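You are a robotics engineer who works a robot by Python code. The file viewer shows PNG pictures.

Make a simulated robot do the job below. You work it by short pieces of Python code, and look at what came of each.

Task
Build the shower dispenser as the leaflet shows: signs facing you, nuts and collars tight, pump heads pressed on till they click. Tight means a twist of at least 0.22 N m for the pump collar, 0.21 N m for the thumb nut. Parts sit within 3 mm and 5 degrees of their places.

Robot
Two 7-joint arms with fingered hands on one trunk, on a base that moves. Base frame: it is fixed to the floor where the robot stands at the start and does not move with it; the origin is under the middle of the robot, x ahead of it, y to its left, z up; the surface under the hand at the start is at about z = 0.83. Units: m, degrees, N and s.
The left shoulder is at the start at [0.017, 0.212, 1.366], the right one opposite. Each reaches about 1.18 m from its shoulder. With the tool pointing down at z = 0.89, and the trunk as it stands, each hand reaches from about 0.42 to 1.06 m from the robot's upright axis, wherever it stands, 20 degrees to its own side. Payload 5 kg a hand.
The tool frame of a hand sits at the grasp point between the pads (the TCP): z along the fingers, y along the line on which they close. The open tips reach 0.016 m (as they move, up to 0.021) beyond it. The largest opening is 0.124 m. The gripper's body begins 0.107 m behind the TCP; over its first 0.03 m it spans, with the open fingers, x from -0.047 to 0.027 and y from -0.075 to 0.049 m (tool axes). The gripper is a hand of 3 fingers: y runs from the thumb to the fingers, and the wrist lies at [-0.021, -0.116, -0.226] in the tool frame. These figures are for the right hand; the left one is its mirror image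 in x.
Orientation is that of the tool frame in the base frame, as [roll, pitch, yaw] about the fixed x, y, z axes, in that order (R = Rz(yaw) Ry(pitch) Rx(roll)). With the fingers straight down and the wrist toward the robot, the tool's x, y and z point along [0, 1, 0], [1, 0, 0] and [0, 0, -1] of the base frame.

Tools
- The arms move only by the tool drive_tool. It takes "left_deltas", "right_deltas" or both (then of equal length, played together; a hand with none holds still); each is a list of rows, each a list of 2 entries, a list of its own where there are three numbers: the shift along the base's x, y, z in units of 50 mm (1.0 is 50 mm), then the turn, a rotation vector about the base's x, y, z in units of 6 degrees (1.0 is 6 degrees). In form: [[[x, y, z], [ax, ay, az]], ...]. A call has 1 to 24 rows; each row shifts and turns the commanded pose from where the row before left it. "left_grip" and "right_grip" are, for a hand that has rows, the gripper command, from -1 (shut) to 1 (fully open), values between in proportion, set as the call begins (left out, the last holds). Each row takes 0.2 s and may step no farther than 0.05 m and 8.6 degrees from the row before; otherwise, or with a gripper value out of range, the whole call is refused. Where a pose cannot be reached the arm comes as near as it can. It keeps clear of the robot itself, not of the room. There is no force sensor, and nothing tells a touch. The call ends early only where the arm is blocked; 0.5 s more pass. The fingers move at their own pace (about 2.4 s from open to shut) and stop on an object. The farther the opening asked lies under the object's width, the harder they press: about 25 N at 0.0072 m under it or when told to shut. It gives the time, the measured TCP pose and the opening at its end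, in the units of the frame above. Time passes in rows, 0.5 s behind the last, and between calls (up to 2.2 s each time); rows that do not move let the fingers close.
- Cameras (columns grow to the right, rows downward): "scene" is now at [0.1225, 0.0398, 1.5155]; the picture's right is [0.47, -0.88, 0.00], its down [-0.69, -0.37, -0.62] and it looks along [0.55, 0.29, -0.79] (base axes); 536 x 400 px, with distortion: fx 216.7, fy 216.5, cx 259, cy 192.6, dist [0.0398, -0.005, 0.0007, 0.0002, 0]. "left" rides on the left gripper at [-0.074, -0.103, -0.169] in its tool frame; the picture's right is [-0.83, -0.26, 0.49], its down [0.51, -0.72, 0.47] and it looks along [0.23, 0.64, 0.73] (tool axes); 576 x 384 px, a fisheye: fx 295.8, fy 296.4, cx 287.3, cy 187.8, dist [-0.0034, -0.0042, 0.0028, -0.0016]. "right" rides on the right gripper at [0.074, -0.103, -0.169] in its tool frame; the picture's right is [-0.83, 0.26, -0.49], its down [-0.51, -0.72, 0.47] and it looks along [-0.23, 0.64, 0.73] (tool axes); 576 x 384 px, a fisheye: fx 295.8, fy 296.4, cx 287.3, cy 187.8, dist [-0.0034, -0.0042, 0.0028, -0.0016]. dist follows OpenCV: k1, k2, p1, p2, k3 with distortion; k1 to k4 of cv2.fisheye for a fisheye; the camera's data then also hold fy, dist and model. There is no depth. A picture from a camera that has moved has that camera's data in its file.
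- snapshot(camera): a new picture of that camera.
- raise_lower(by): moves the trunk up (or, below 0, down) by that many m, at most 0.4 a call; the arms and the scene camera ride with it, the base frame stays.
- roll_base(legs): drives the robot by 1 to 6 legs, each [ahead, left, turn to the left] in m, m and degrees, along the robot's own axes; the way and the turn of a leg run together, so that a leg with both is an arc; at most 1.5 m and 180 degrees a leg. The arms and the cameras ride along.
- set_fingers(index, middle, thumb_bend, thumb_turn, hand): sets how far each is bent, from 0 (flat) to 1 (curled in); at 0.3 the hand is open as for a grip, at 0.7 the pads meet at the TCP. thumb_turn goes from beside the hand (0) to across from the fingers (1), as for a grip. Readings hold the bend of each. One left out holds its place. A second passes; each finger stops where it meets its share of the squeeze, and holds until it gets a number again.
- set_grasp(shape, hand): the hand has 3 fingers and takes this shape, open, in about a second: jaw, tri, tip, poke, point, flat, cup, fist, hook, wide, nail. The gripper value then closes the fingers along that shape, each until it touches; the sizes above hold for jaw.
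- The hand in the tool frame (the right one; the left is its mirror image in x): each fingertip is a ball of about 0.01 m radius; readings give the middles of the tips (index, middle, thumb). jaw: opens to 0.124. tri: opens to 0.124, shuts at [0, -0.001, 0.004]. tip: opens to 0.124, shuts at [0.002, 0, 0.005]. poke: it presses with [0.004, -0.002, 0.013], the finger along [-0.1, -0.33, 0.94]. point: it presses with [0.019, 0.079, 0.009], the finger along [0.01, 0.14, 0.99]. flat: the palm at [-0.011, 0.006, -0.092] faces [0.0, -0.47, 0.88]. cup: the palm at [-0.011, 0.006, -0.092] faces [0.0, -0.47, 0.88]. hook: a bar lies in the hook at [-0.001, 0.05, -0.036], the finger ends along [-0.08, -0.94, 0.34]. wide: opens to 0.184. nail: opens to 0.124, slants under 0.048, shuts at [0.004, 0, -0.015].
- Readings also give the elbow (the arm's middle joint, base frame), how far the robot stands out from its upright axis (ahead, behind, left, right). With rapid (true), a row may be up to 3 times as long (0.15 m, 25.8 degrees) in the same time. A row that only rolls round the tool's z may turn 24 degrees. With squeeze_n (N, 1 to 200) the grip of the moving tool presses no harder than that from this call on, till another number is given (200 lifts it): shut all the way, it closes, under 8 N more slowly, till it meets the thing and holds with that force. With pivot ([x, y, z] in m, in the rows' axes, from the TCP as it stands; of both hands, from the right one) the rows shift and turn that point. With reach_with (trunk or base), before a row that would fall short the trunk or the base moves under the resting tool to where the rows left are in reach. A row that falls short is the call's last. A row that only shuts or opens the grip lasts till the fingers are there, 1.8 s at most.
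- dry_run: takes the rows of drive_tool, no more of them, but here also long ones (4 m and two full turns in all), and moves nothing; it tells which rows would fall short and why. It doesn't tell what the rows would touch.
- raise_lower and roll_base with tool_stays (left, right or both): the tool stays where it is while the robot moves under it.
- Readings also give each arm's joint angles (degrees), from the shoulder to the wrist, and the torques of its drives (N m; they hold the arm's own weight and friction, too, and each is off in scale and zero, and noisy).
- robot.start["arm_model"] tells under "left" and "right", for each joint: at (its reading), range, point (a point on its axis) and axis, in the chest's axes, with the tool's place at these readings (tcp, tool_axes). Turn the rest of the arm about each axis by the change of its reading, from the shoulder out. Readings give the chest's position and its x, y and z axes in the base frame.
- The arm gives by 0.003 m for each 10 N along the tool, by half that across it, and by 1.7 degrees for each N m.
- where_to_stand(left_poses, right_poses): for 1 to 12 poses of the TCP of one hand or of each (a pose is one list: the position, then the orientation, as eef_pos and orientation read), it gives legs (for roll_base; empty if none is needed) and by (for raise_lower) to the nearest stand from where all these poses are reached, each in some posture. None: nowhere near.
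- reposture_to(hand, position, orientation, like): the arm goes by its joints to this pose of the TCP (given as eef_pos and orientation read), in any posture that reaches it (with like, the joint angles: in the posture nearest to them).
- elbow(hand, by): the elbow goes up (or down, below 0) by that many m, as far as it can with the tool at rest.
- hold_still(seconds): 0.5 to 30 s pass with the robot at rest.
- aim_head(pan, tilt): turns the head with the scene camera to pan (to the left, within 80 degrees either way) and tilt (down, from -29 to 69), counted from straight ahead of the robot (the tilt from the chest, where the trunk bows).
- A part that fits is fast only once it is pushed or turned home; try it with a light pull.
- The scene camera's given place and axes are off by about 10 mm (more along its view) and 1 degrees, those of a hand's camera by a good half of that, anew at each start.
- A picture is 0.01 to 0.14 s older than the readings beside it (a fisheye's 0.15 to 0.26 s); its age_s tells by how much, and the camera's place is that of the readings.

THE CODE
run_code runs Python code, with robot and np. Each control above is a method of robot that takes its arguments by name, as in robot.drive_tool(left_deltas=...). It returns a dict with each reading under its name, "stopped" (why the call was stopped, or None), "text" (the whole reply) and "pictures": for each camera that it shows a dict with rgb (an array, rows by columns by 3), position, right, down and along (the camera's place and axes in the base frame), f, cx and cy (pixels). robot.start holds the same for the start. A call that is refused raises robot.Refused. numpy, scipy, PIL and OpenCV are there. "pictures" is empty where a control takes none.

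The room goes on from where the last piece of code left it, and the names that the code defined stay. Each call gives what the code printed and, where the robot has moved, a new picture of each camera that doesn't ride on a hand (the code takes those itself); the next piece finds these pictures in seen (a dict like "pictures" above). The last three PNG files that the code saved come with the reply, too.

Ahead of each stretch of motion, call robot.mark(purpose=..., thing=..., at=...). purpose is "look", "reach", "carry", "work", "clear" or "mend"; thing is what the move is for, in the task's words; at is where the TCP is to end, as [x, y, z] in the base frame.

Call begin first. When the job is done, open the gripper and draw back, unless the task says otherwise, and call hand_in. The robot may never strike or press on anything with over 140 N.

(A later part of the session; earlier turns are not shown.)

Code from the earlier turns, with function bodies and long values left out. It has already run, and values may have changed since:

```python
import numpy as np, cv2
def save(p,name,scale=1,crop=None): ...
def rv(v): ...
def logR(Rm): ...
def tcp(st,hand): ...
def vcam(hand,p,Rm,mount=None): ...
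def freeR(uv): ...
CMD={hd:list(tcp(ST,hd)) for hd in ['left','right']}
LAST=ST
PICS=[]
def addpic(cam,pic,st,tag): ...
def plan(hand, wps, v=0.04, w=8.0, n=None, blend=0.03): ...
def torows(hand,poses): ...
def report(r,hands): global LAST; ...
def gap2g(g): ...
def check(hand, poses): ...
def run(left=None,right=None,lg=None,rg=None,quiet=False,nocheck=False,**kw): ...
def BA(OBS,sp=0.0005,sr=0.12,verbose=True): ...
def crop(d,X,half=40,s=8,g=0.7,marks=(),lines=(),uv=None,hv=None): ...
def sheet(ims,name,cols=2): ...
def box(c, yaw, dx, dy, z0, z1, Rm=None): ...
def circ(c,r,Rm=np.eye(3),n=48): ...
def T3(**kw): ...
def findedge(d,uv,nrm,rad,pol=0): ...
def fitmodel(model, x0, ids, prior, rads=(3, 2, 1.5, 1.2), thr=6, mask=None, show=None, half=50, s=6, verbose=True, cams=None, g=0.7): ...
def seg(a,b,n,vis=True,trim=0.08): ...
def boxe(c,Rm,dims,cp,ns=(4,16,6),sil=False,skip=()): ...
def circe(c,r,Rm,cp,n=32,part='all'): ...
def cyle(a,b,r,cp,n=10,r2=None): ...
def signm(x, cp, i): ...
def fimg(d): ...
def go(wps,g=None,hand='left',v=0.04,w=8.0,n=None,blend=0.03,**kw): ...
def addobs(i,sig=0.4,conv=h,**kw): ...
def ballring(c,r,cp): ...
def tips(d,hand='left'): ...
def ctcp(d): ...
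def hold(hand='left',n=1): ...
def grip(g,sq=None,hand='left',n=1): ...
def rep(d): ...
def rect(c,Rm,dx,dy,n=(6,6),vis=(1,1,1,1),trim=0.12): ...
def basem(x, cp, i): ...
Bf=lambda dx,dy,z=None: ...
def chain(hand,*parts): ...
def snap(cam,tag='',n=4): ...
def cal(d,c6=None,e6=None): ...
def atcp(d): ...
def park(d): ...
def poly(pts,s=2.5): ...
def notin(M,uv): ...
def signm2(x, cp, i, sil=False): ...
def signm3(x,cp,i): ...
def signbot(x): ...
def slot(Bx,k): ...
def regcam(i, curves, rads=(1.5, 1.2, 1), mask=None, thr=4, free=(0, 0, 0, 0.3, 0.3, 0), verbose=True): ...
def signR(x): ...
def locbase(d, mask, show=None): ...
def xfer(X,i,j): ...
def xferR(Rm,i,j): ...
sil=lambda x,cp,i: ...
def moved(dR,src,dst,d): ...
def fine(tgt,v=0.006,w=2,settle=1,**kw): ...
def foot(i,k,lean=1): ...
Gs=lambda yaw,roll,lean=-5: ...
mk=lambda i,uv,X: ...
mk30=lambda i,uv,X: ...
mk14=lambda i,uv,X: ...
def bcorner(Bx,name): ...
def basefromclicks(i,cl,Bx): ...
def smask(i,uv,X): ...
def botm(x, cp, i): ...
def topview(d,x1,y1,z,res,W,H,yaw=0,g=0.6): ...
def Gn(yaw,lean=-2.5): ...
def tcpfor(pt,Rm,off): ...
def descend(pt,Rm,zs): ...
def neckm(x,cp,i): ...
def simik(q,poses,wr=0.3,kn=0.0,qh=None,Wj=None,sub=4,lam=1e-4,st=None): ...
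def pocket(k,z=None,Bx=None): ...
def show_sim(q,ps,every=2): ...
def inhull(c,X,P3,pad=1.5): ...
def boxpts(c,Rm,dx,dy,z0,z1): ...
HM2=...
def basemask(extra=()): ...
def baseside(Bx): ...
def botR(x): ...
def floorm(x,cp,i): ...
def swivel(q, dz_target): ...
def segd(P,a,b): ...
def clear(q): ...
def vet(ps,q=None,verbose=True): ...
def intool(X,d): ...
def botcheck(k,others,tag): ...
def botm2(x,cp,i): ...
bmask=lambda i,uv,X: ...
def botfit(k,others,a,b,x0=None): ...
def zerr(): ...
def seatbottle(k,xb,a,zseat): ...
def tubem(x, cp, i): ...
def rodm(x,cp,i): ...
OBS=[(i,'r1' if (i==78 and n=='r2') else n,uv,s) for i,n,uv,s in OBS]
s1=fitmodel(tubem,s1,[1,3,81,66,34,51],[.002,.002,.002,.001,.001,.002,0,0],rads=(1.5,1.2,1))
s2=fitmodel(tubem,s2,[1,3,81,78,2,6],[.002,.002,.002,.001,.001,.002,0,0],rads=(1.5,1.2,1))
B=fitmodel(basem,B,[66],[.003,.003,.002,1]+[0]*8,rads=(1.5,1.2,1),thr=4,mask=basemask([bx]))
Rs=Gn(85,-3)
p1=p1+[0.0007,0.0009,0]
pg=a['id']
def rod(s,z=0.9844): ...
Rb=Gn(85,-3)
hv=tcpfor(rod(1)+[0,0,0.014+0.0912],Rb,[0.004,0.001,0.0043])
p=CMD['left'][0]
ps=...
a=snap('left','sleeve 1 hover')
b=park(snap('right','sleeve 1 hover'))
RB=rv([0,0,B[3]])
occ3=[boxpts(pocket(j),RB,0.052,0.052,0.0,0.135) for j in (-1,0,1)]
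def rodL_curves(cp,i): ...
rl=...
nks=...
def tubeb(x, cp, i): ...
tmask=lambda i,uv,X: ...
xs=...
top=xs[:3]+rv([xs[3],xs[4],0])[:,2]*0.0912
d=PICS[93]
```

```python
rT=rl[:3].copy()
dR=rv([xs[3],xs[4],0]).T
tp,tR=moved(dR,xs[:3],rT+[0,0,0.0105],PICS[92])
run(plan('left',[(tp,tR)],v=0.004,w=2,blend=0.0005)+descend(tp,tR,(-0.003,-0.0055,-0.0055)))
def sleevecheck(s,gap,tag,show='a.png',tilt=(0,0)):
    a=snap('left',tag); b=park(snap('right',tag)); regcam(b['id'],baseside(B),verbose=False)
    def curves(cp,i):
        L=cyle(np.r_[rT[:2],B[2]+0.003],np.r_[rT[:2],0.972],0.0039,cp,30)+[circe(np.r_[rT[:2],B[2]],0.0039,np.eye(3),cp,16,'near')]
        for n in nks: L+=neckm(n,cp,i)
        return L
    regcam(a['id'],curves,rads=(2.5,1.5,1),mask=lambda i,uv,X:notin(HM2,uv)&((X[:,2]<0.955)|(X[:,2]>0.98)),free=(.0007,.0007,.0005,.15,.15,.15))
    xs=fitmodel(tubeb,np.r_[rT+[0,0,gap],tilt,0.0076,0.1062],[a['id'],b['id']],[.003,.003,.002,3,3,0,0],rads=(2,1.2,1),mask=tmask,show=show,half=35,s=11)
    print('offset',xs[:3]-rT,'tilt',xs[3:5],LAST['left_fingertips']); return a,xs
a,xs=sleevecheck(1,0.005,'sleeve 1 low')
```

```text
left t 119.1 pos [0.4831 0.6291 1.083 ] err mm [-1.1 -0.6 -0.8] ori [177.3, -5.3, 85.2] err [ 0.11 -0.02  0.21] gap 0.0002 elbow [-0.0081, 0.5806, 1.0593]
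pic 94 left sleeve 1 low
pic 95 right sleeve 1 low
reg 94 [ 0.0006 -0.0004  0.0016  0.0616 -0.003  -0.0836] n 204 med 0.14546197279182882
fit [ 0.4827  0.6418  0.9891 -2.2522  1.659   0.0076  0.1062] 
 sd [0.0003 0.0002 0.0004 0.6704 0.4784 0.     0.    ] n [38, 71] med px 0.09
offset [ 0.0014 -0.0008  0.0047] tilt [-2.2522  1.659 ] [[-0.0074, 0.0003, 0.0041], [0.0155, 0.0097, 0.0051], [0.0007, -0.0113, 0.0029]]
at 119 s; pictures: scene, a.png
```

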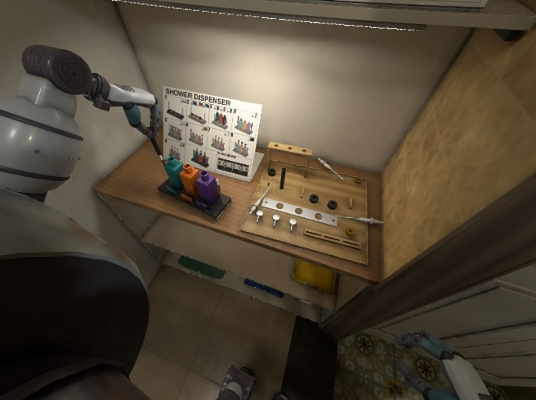

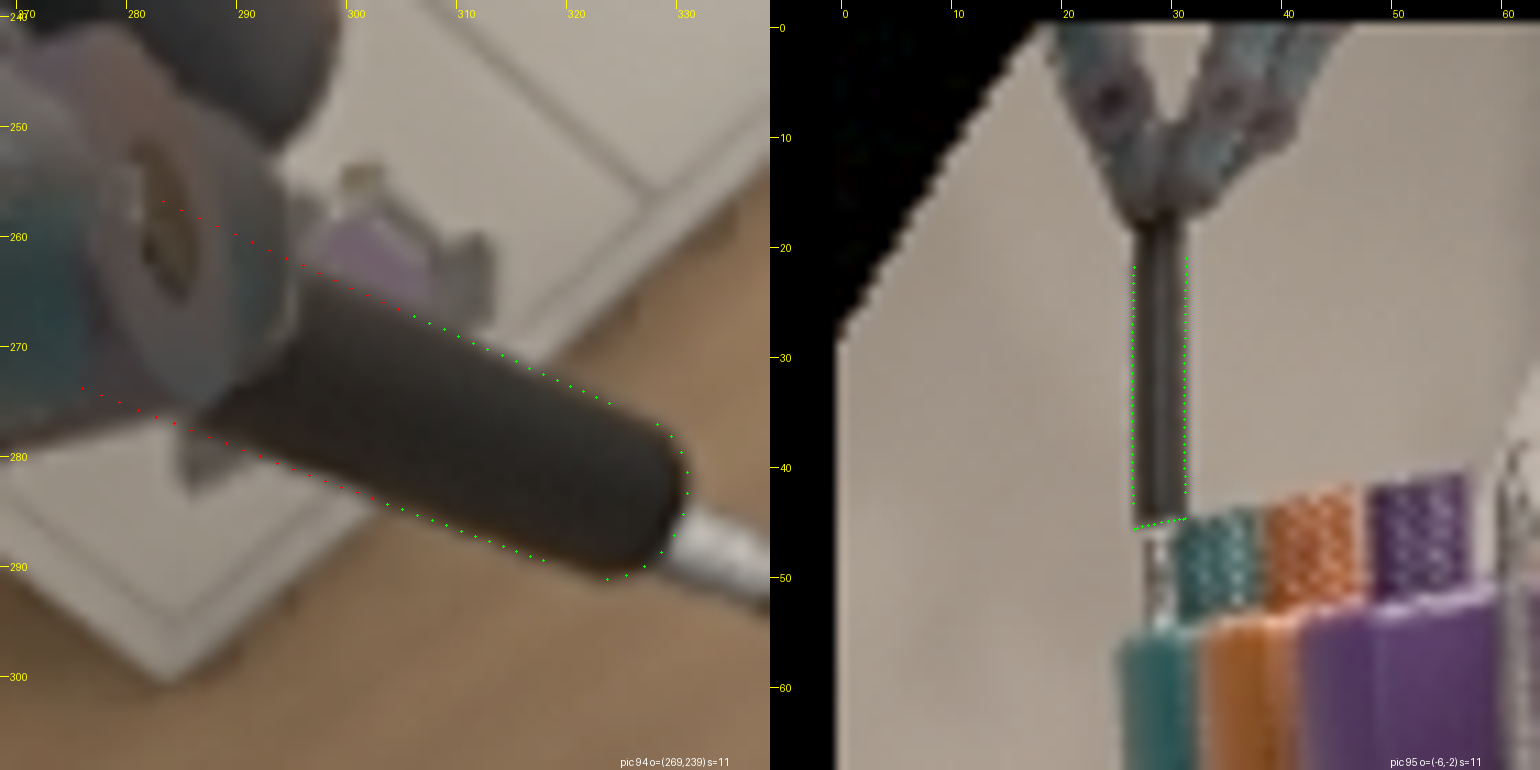

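```python
import inspect
robot.mark(purpose='carry',thing='sleeve 1',at=[0.483,0.63,0.957])
dR=rv([xs[3],xs[4],0]).T
tg=moved(dR,xs[:3],rT+[0,0,0.0042],a); print(tg[0]-CMD['left'][0])
fine(tg,v=0.004,w=1.5)
a,xs=sleevecheck(1,0.0042,'sleeve over rod 3')
save(a,'a.png',2.5)
```

```text
[-0.0041 -0.003  -0.0011]
left t 120.0 pos [0.4789 0.6269 1.0842] err mm [-1.2  0.2  1.5] ori [176.0, -7.6, 85.3] err [0.04 0.15 0.17] gap 0.0002 elbow [-0.017, 0.5742, 1.0532]
pic 96 left sleeve over rod 3
pic 97 right sleeve over rod 3
reg 96 [ 0.0002  0.0007 -0.0004  0.0207  0.1931 -0.346 ] n 204 med 0.1375782955324425
fit [ 0.4804  0.6422  0.9881 -0.6008  0.3089  0.0076  0.1062] 
 sd [0.0003 0.0003 0.0005 0.6708 0.486  0.     0.    ] n [39, 71] med px 0.08
offset [-0.001  -0.0003  0.0037] tilt [-0.6008  0.3089] [[-0.0074, 0.0003, 0.0041], [0.0155, 0.0097, 0.0051], [0.0007, -0.0113, 0.0029]]
at 120 s; pictures: scene, a.png
```

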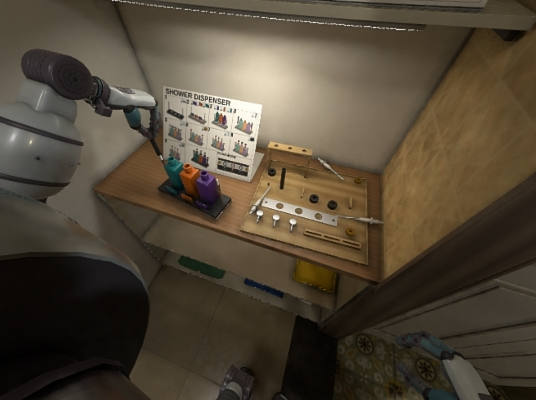

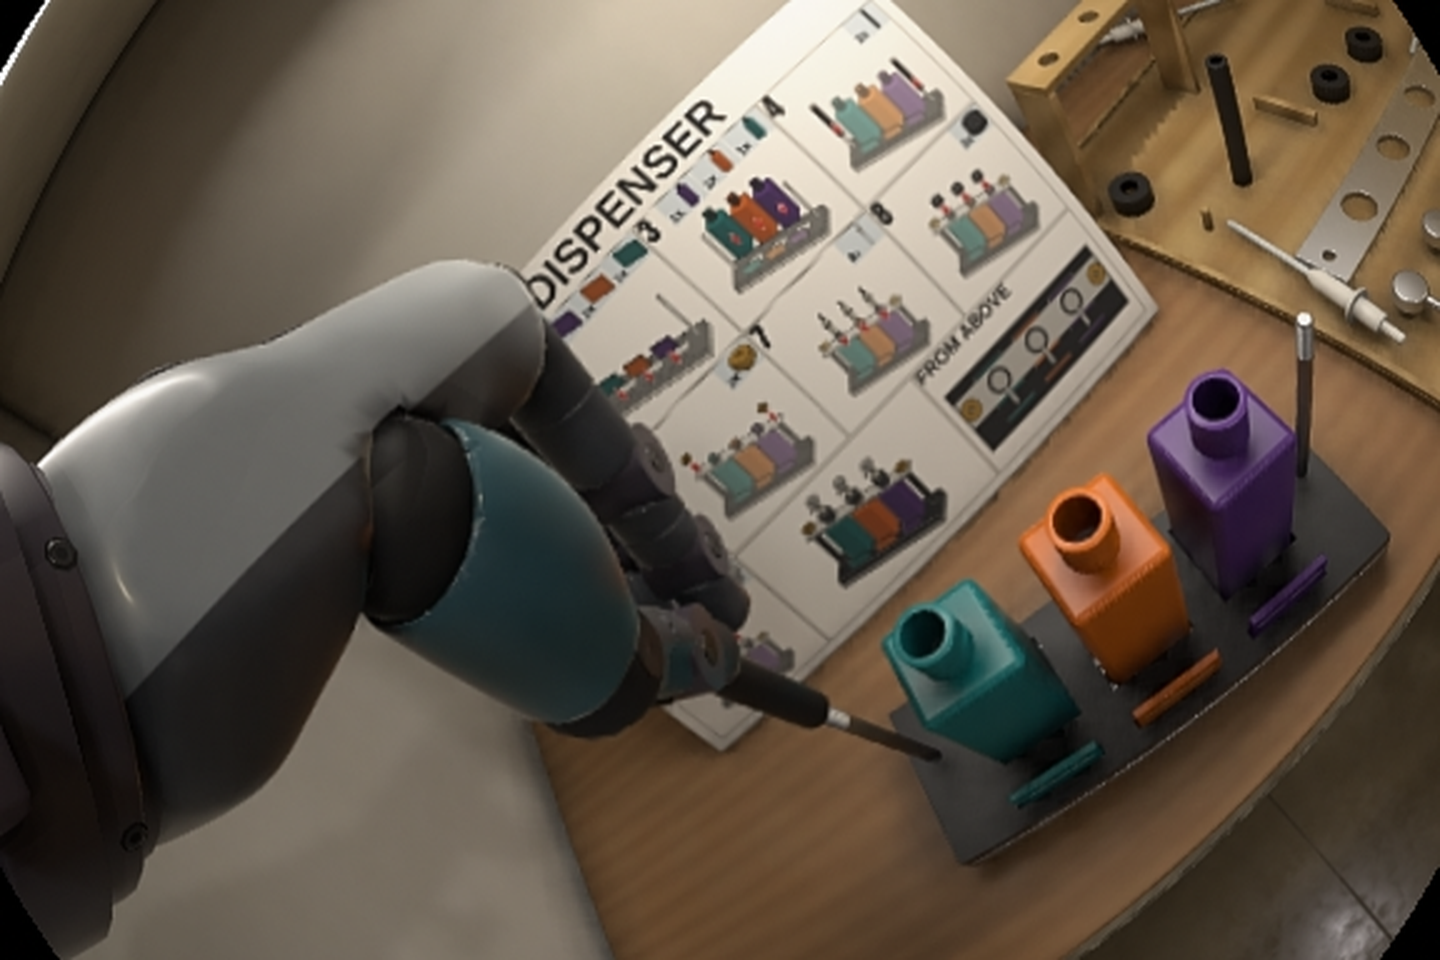

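```python
sheet([crop(PICS[96],rT,22,16,0.6,marks=[rT,xs[:3]]),crop(PICS[97],rT,22,16,0.6,marks=[rT,xs[:3]])],'a.png')
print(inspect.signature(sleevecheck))
```

```text
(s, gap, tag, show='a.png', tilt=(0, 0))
at 120 s; pictures: a.png
```

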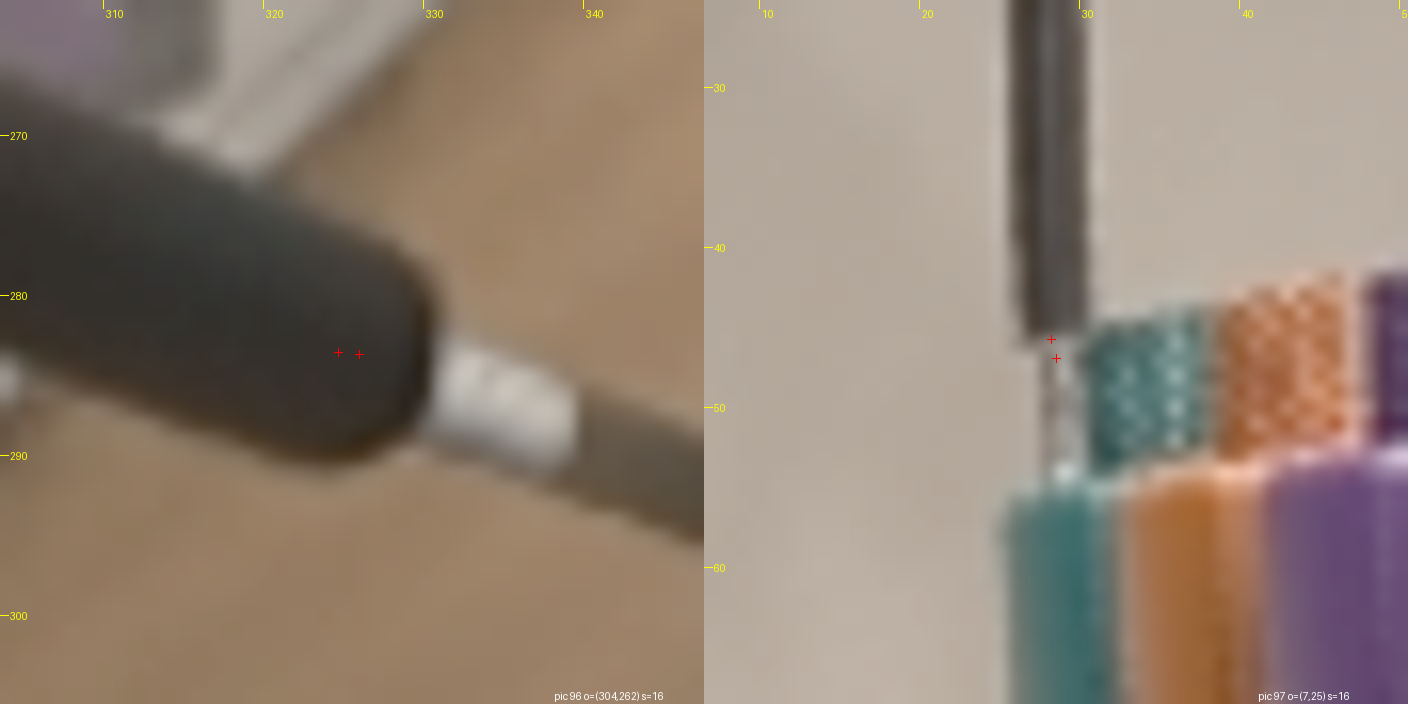

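```python
p,Rm=CMD['left']
ps=plan('left',[(p+[0.0012,0.0003,-0.0015],Rm),(p+[0.0011,0.0003,-0.010],Rm)],v=0.0025,w=1,blend=0.0005)
run(ps+[ps[-1]])
a,xs=sleevecheck(1,-0.006,'sleeve entering',show='b.png')
sheet([crop(a,rT,40,9,0.6,marks=[rT,xs[:3]]),crop(PICS[a['id']+1],rT,40,9,0.6,marks=[rT,xs[:3]])],'a.png')
```

```text
left t 121.3 pos [0.4813 0.628  1.074 ] err mm [0.1 1.  1.3] ori [175.9, -7.6, 85.3] err [0.03 0.05 0.16] gap 0.0002 elbow [-0.0195, 0.5724, 1.0506]
pic 98 left sleeve entering
pic 99 right sleeve entering
reg 98 [-0.0006 -0.0005  0.0002  0.0454  0.0045 -0.1138] n 205 med 0.11491175169803974
fit [ 0.4819  0.6427  0.9793  0.1786 -1.0741  0.0076  0.1062] 
 sd [0.0003 0.0003 0.0005 0.6459 0.4792 0.     0.    ] n [40, 71] med px 0.11
offset [ 0.0005  0.0001 -0.0051] tilt [ 0.1786 -1.0741] [[-0.0074, 0.0003, 0.0041], [0.0155, 0.0097, 0.0051], [0.0007, -0.0113, 0.0029]]
at 121 s; pictures: scene, b.png, a.png
```

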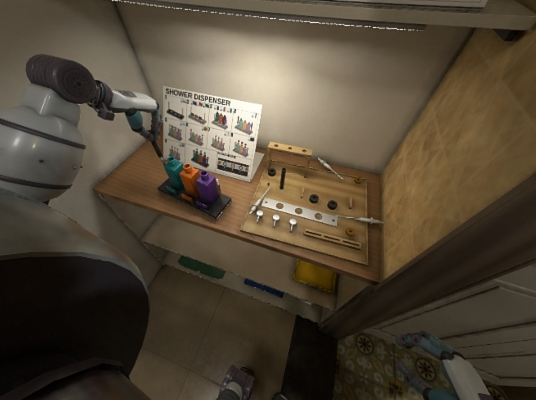

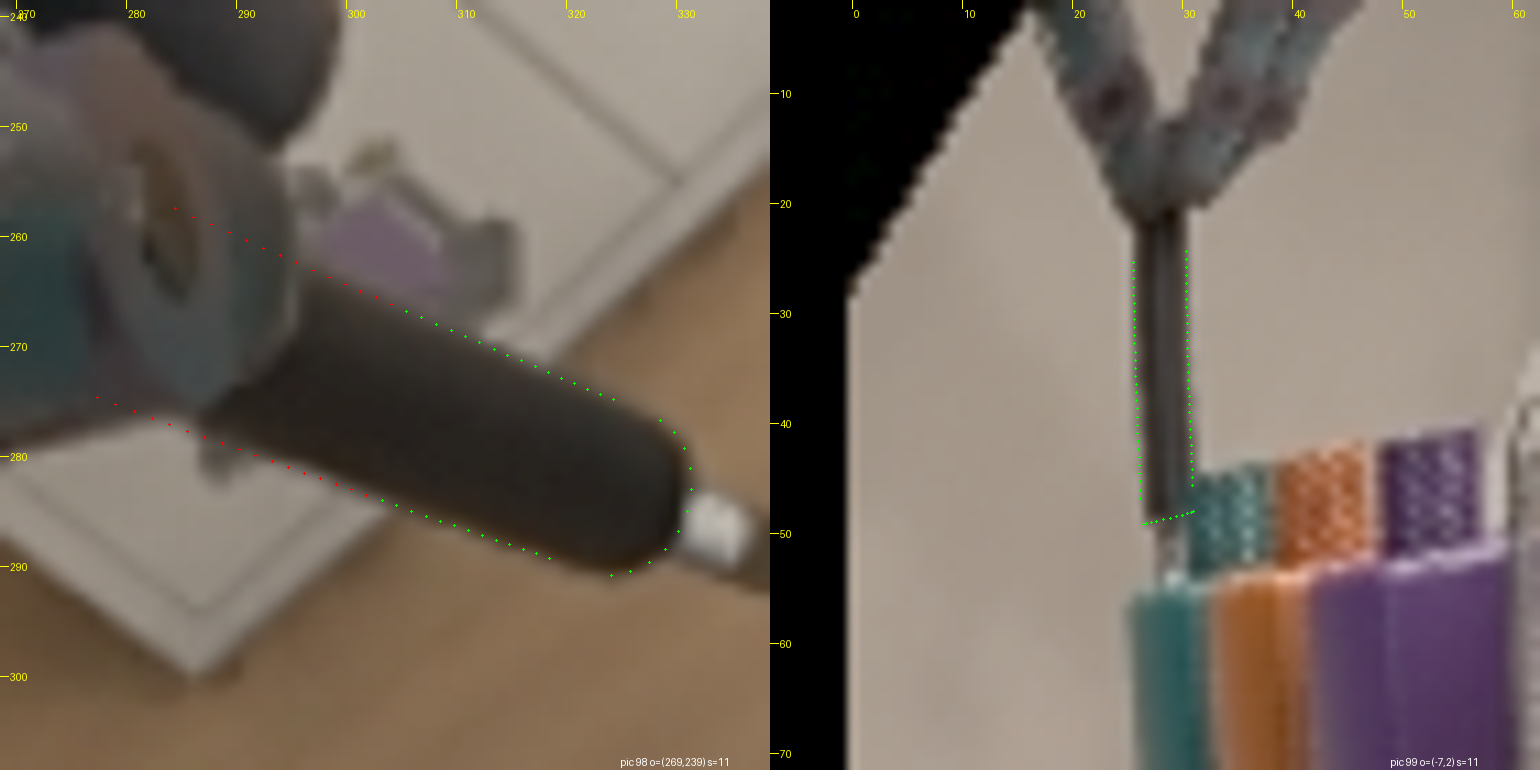

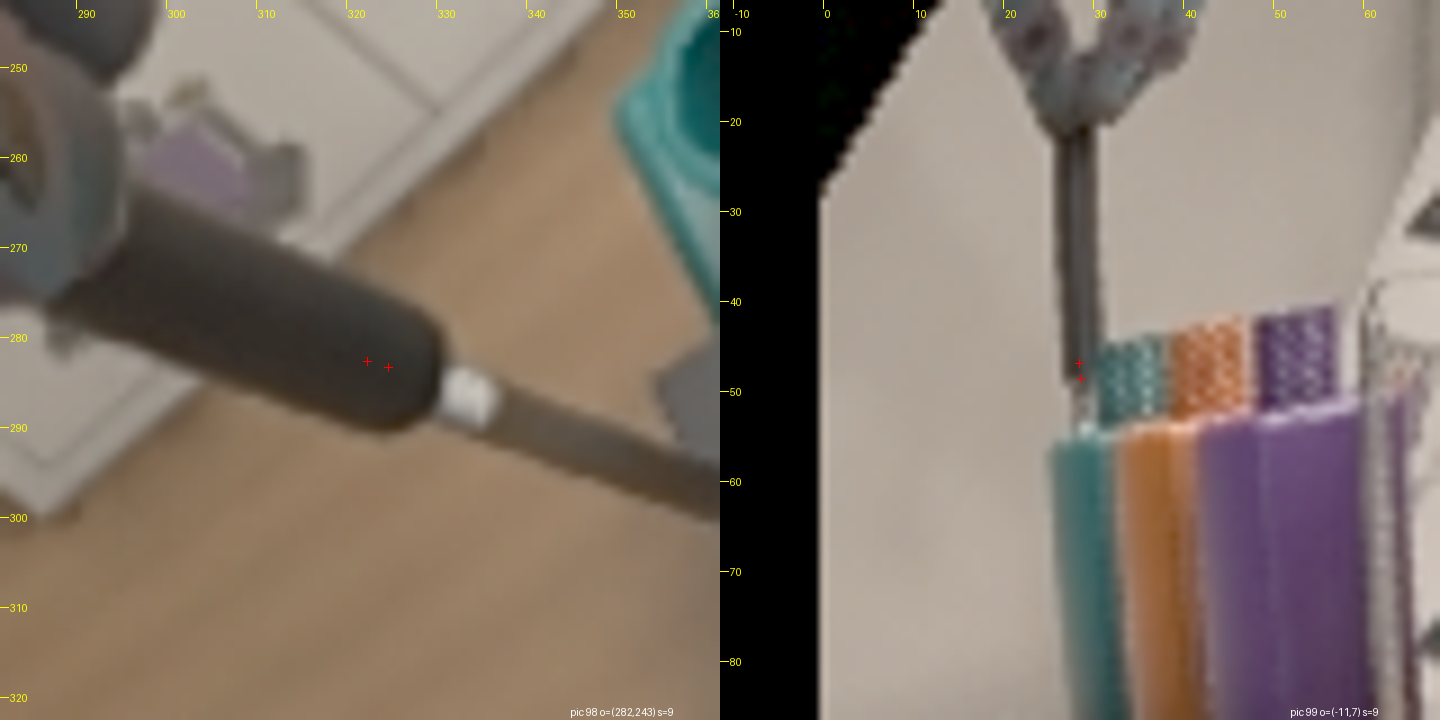

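```python
print(intool(xs[:3]+[0,0,0.092],a))
p,Rm=CMD['left']; ax=p+Rm@intool(np.r_[rT[:2],xs[2]+0.092],a); print(ax)
def about(p,Rm,ax,deg,dz):
    Rz=rv([0,0,deg]); return (ax+Rz@(p-ax)+[0,0,dz],Rz@Rm)
wps=[about(p,Rm,ax,24*f,-0.108*f) for f in np.linspace(0,1,7)[1:]]
ps=plan('left',wps,v=0.012,w=5,blend=0.006)
if vet(ps):
    run(ps+[ps[-1]])
    a=snap('left','sleeve down'); b=park(snap('right','sleeve down'))
    save(a,'a.png',2.5); save(b,'b.png',2.5)
```

```text
[ 0.0153 -0.0004  0.005 ]
[0.4819 0.6427 1.0697]
rows 11 clear asm/shelf/wall/table [0.144 0.194 0.176 0.206] err 0.0 margin [ 64.  59. 107.  26. 110.  31. 161.] end [ -1.  36.  32. 118.  29. -80.   7.] [-0.03  0.51  0.99]
left t 123.8 pos [0.4905 0.6275 0.9662] err mm [ 2.9 -0.6  1.5] ori [175.6, -7.4, 108.8] err [-0.08 -0.28 -0.38] gap 0.0002 elbow [-0.0281, 0.5083, 0.9907]
pic 100 left sleeve down
pic 101 right sleeve down
at 124 s; pictures: scene, a.png, b.png
```

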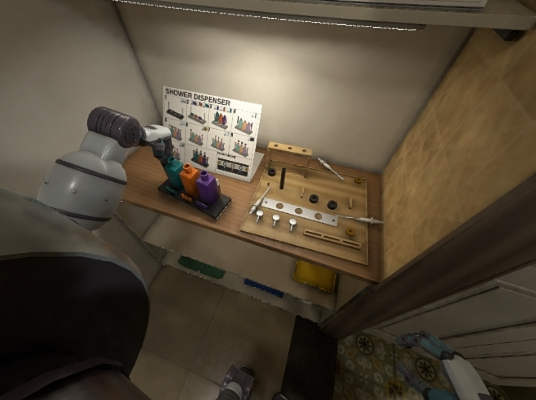

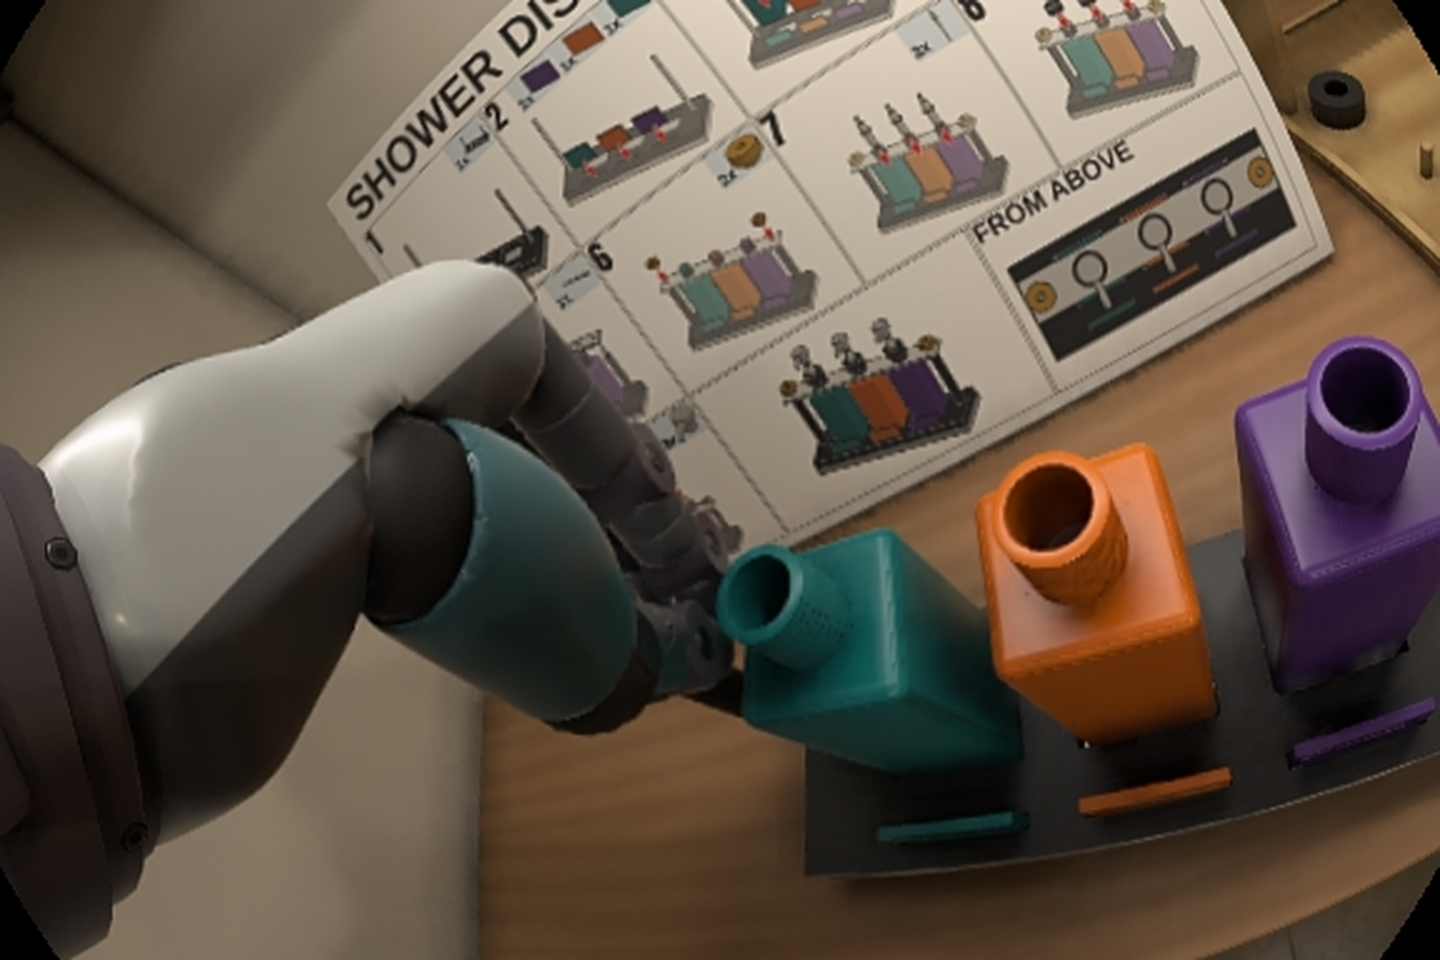

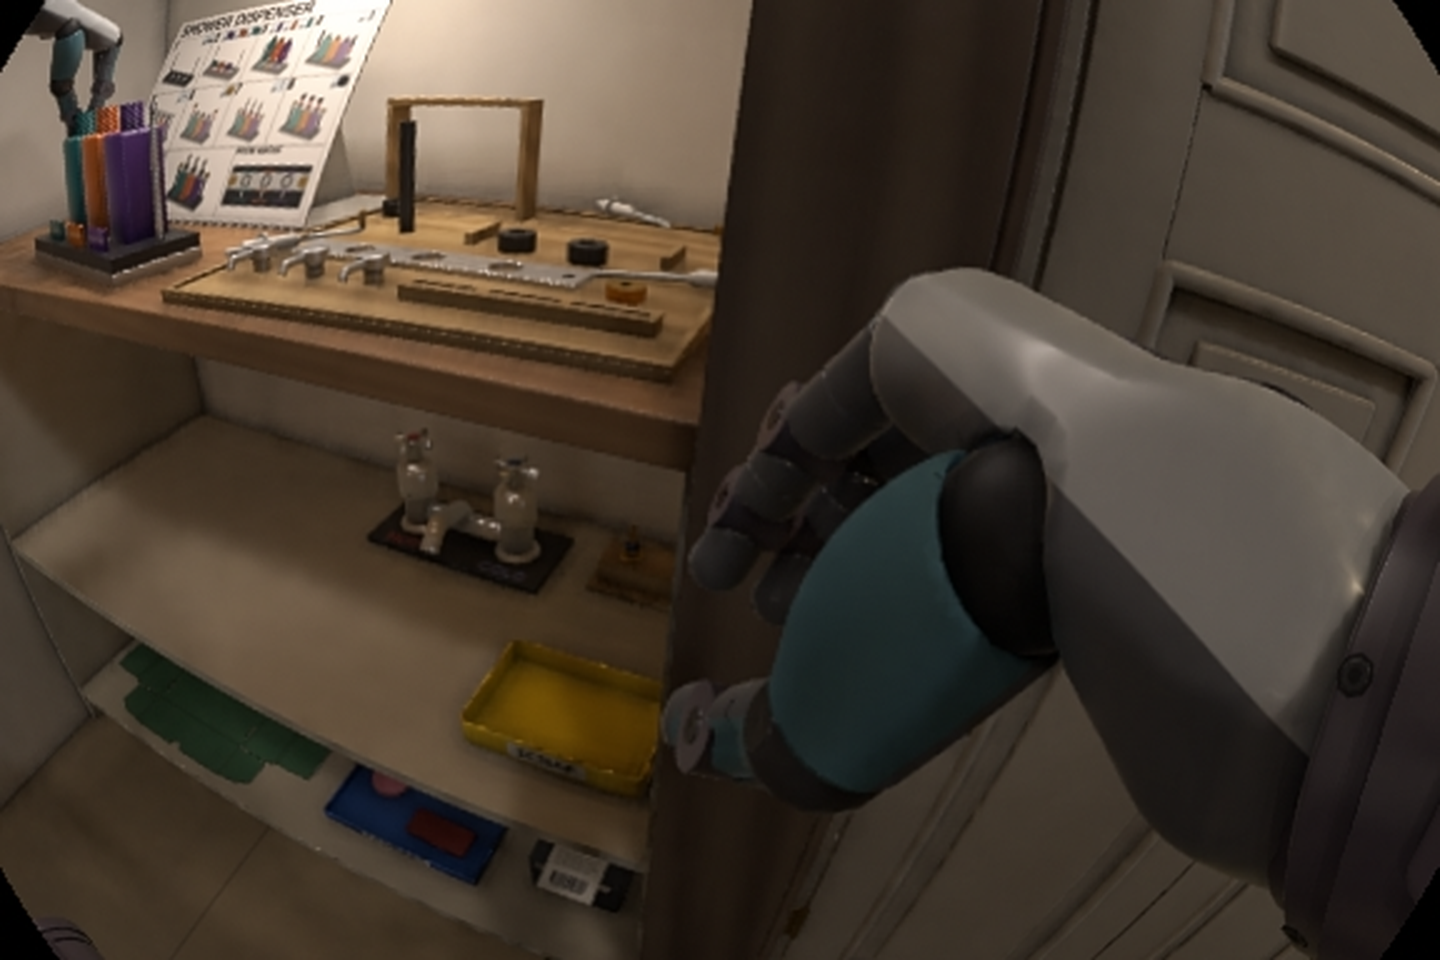

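```python
print(nks)
def curves(cp,i):
    L=[]
    for n in nks: L+=neckm(n,cp,i)
    return L
regcam(a['id'],curves,rads=(4,2.5,1.5,1),free=(.001,.001,.001,.2,.2,.2))
for X in [np.r_[rT[:2],0.96],pocket(1,0.961)+[0,0.024,0],pocket(1,0.961)+[0.02,0.024,0],pocket(1,0.961)+[-0.02,0.024,0],nks[0][:3]+[0,0.0125,0]]: print(X,intool(X,a))
print(LAST['left_fingertips'],LAST['left_bend'])
sheet([crop(a,pocket(1,0.961)+[0,0.024,0],60,6,0.6,marks=[np.r_[rT[:2],0.96],pocket(1,0.961)+[0,0.024,0],pocket(1,0.961)+[-0.02,0.024,0],nks[0][:3]]),crop(b,rT,40,9,0.6,marks=[rT])],'a.png')
```

```text
[array([0.4812, 0.5891, 0.9875, 0.0095, 0.0124]), array([0.48  , 0.5168, 0.9875, 0.0095, 0.0124]), array([0.4801, 0.4457, 0.9875, 0.0095, 0.0124])]
reg 100 [ 0.0019 -0.0021  0.0036 -0.8098 -0.0587  0.7835] n 142 med 0.1865317340974411
[0.4814 0.6425 0.96  ] [ 0.016  -0.0033  0.0118]
[0.4807 0.6137 0.961 ] [-0.0107 -0.0129  0.0063]
[0.5007 0.6137 0.961 ] [-0.0171  0.006   0.0066]
[0.4607 0.6137 0.961 ] [-0.0044 -0.0319  0.0061]
[0.4812 0.6016 0.9875] [-0.0184 -0.0145 -0.0217]
[[-0.0074, 0.0003, 0.0041], [0.0155, 0.0097, 0.0051], [0.0021, -0.0091, 0.0034]] [0.71, 0.69, 0.7, 1.0]
at 124 s; pictures: a.png
```

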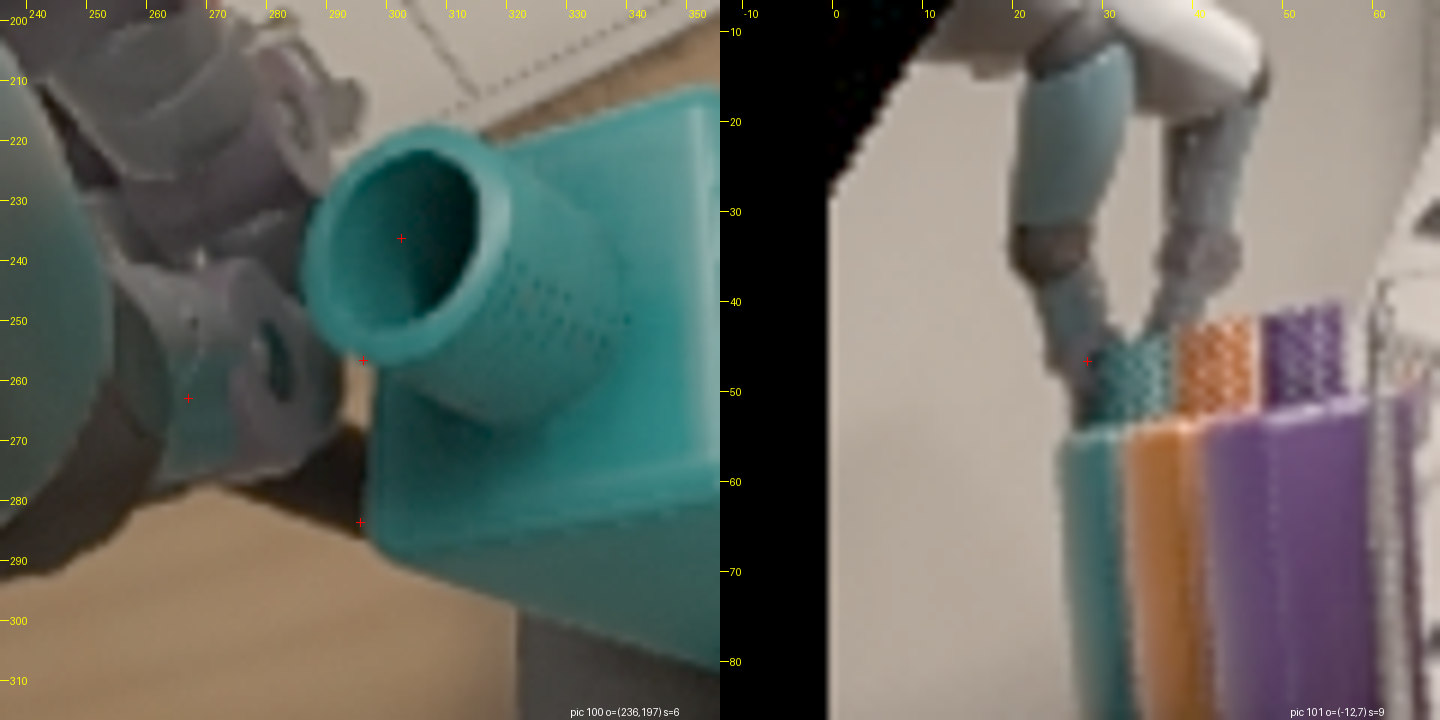

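```python
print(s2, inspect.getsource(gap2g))
p,Rm=CMD['left']
R2=Gn(92,-1)
hov=tcpfor(np.array(s2[:3]),R2,[0.003,-0.002,0])+[0,0,0.028]
ps1=plan('left',[(p+[0,0.001,0.06],Rm)],v=0.02,blend=0.005)
ps=chain('left',([(p+[0,0.001,0.085],Rm),(np.array([0.56,0.42,1.075]),None),(hov+[-0.005,0,0.06],R2),(hov,R2)],dict(v=0.035,w=6,blend=0.025)))
print(vet(ps)); print(np.array([q[0] for q in ps]))
```

```text
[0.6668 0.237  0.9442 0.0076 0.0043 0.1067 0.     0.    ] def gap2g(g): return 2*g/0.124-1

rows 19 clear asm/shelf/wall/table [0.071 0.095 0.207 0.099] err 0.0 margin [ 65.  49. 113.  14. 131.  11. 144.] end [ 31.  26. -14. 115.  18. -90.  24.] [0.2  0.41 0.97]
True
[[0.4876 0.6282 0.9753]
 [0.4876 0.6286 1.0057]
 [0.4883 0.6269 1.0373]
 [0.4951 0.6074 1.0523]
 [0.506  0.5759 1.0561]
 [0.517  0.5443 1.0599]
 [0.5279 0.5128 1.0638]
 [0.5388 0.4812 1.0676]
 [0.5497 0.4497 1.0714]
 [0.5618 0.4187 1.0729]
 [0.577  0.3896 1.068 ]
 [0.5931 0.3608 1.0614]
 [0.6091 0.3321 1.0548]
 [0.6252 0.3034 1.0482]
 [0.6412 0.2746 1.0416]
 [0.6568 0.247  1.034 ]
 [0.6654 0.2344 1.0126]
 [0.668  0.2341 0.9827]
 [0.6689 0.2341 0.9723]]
at 124 s; pictures: none, as the robot has not moved
```

```python
robot.mark(purpose='clear',thing='sleeve 1',at=list(ps[2][0]))
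run(hold('left',2)+[(p+[0,0.0005,0.004],Rm)]+ps[:3],lg=gap2g(0.014))
a=snap('left','left rod after')
robot.mark(purpose='reach',thing='sleeve 2',at=list(hov))
run(ps[3:]+[ps[-1]],lg=gap2g(0.05))
a2=snap('left','over sleeve 2'); b2=park(snap('right','over sleeve 2'))
save(a,'a.png',2.5); save(a2,'b.png',2.5)
```

```text
left t 126.5 pos [0.4887 0.628  1.0402] err mm [0.4 1.1 2.9] ori [175.6, -7.4, 108.9] err [-0.08 -0.28 -0.28] gap 0.0123 elbow [-0.0028, 0.5357, 1.0137]
pic 102 left left rod after
left t 130.2 pos [0.6686 0.2327 0.9734] err mm [-0.3 -1.4  1.1] ori [179.0, 0.1, 92.2] err [-0.1 -0.   0.2] gap 0.0471 elbow [0.1986, 0.4084, 0.9695]
pic 103 left over sleeve 2
pic 104 right over sleeve 2
at 130 s; pictures: scene, a.png, b.png
```

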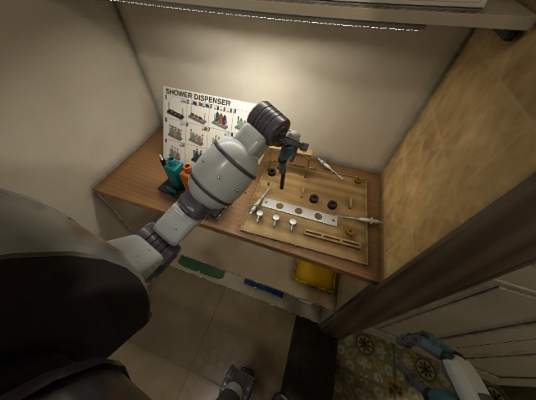

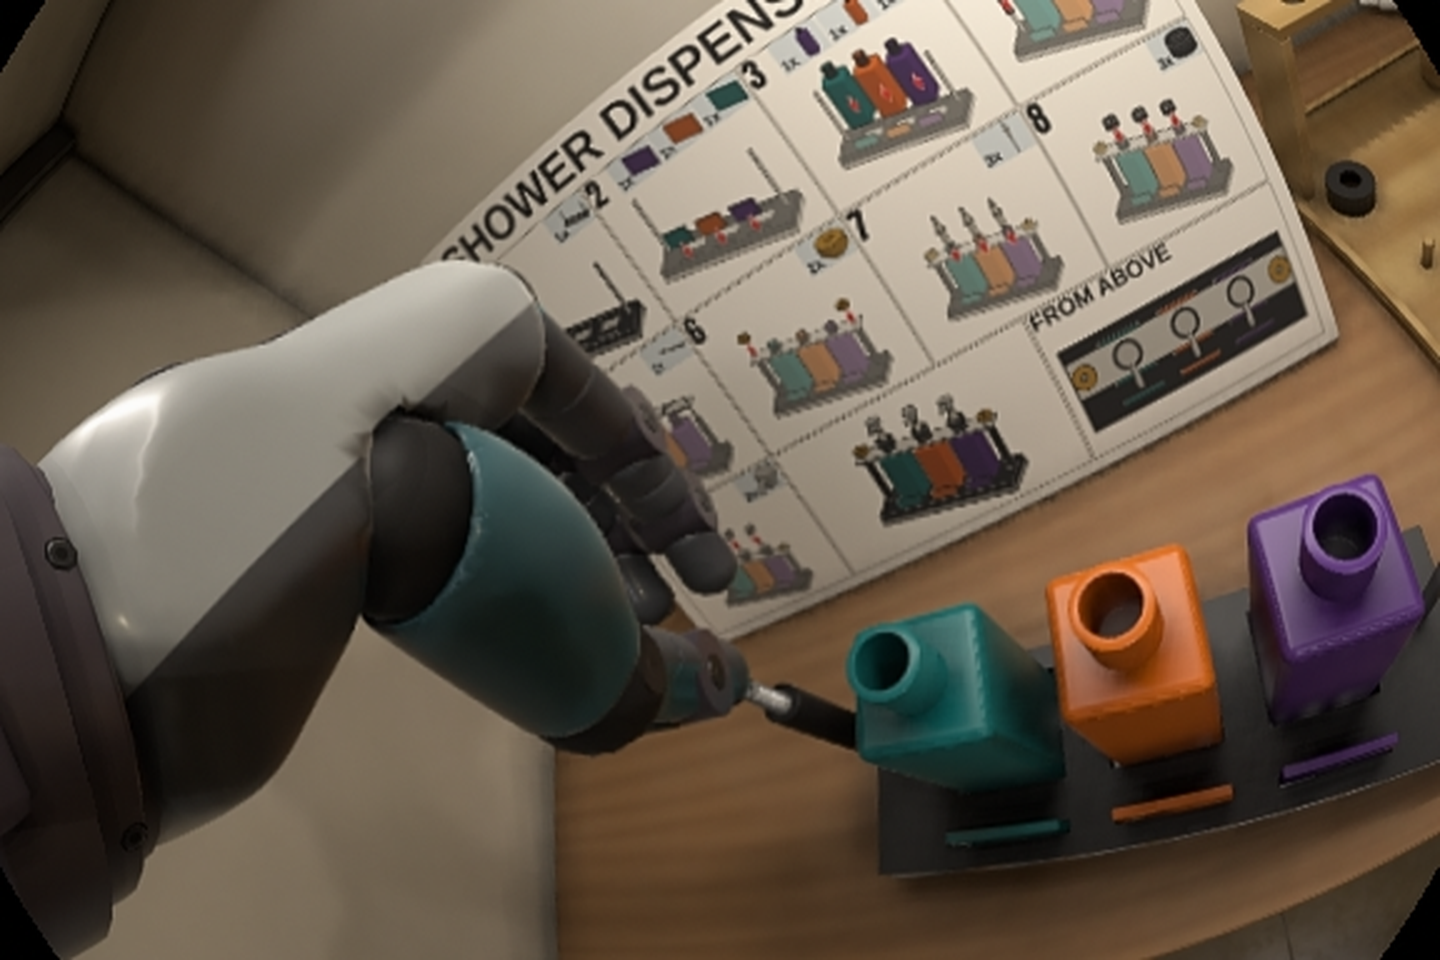

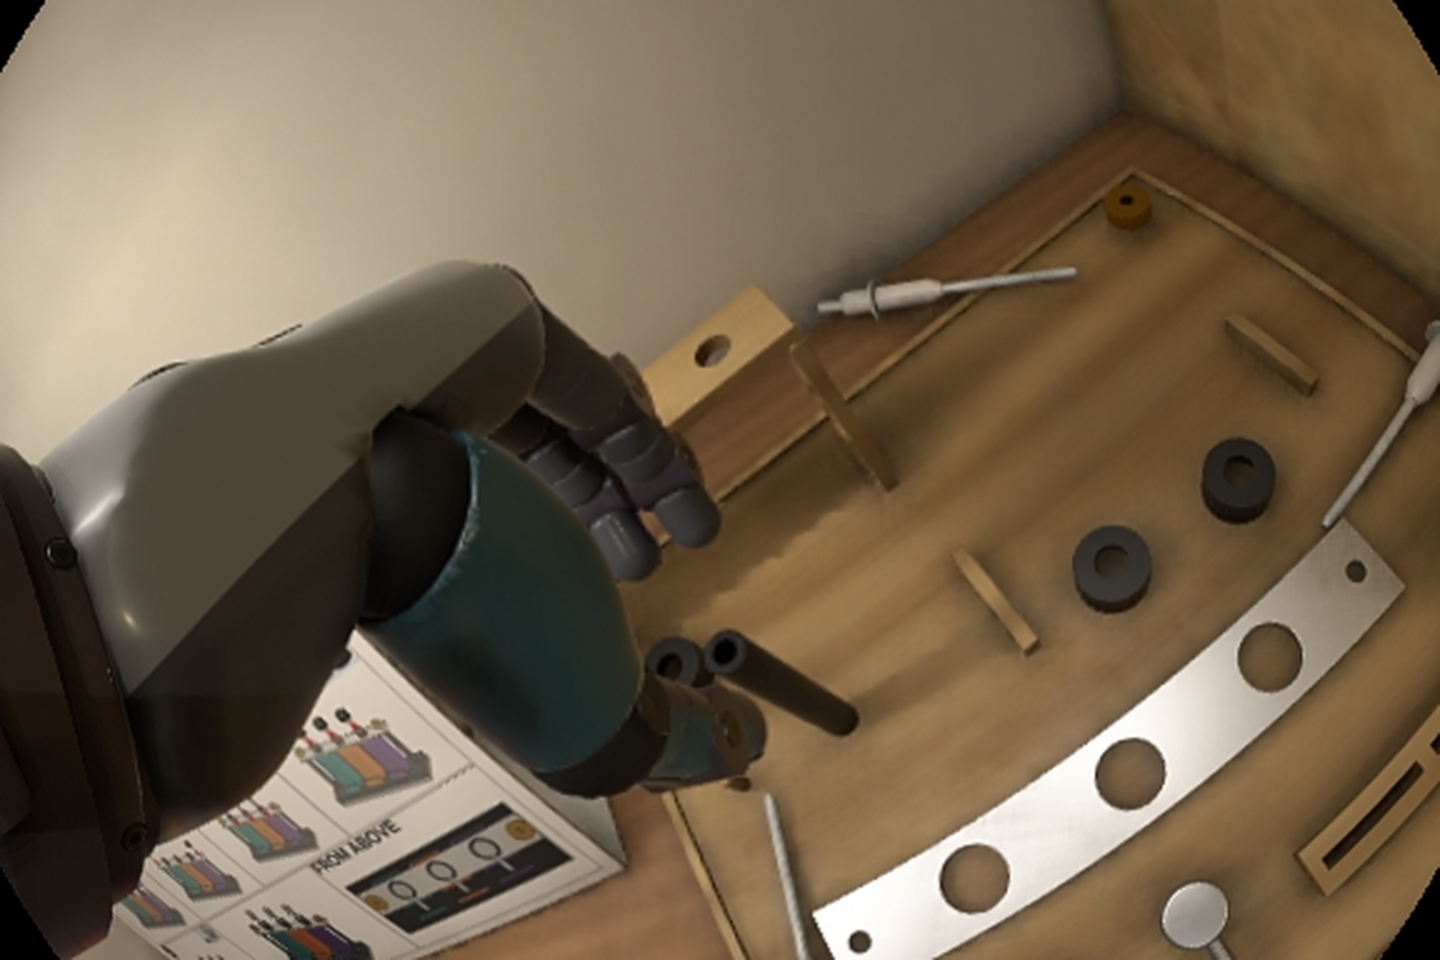

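```python
x=fitmodel(tubem,s2,[a2['id'],b2['id']],[.003,.003,.002,0,0.0003,0,0.5,0.5],rads=(4,2.5,1.5,1),mask=lambda i,uv,X:np.ones(len(uv),bool),show='a.png',half=40,s=9)
print(intool(x[:3],a2))
x1=fitmodel(tubem,x,[a2['id']],[.003,.003,.0007,0,0.0003,0,0.3,0.3],rads=(1.5,1),mask=lambda i,uv,X:np.ones(len(uv),bool))
print(intool(x1[:3],a2), LAST['left_fingertips'])
```

```text
fit [ 0.6671  0.2369  0.9443  0.0076  0.0043  0.1067 -0.0205 -0.0535] 
 sd [0.0004 0.0003 0.0007 0.     0.0001 0.     0.1343 0.1475] n [79, 60] med px 0.13
[ 0.0041 -0.0013  0.0282]
fit [ 0.6669  0.2368  0.9446  0.0076  0.0043  0.1067 -0.012  -0.0832] 
 sd [0.0004 0.0004 0.0008 0.     0.0001 0.     0.1291 0.1416] n [79] med px 0.07
[ 0.004  -0.0015  0.0279] [[-0.0078, 0.0335, 0.005], [0.0159, 0.0352, 0.0056], [0.0003, -0.0364, 0.0044]]
at 130 s; pictures: a.png
```

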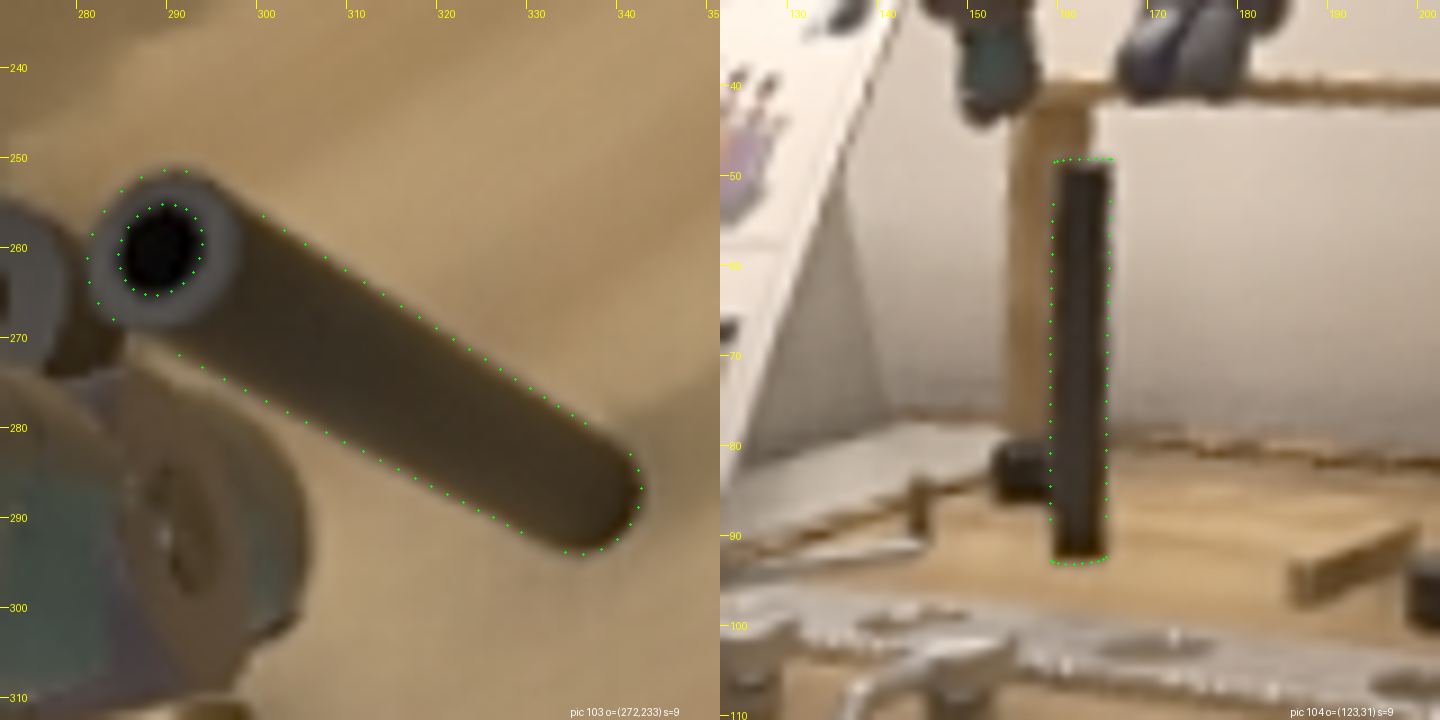

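```python
s2=x1.copy()
p,Rm=CMD['left']
tg=p+Rm@np.array([0.0025,0.0,0.0279+0.014]); 
robot.mark(purpose='reach',thing='sleeve 2',at=list(tg))
go([(tg+[0,0,0.02],Rm),(tg,Rm)],g=0.03,v=0.015,blend=0.005)
r=grip(0.003,sq=12,n=3)
a=snap('left','sleeve 2 gripped'); b=park(snap('right','sleeve 2 gripped'))
sheet([crop(a,s2[:3]-[0,0,0.03],70,5,0.6),crop(b,s2[:3]-[0,0,0.03],40,9,0.6)],'a.png')
```

```text
left t 131.5 pos [0.6676 0.2357 0.9314] err mm [-1.9 -0.9  1. ] ori [179.0, 0.1, 92.2] err [-0.1 -0.   0.2] gap 0.0317 elbow [0.1809, 0.4062, 0.962]
left t 133.2 pos [0.6675 0.2358 0.9313] err mm [-2.  -0.8  0.9] ori [179.0, 0.1, 92.2] err [-0.1 -0.   0.2] gap 0.0094 elbow [0.1809, 0.4062, 0.962]
tips [[-0.0081, 0.0098, 0.0045], [0.0167, 0.013, 0.0043], [0.0007, -0.0134, 0.0019]] bend [0.7, 0.69, 0.67, 1.0]
pic 105 left sleeve 2 gripped
pic 106 right sleeve 2 gripped
at 133 s; pictures: scene, a.png
```

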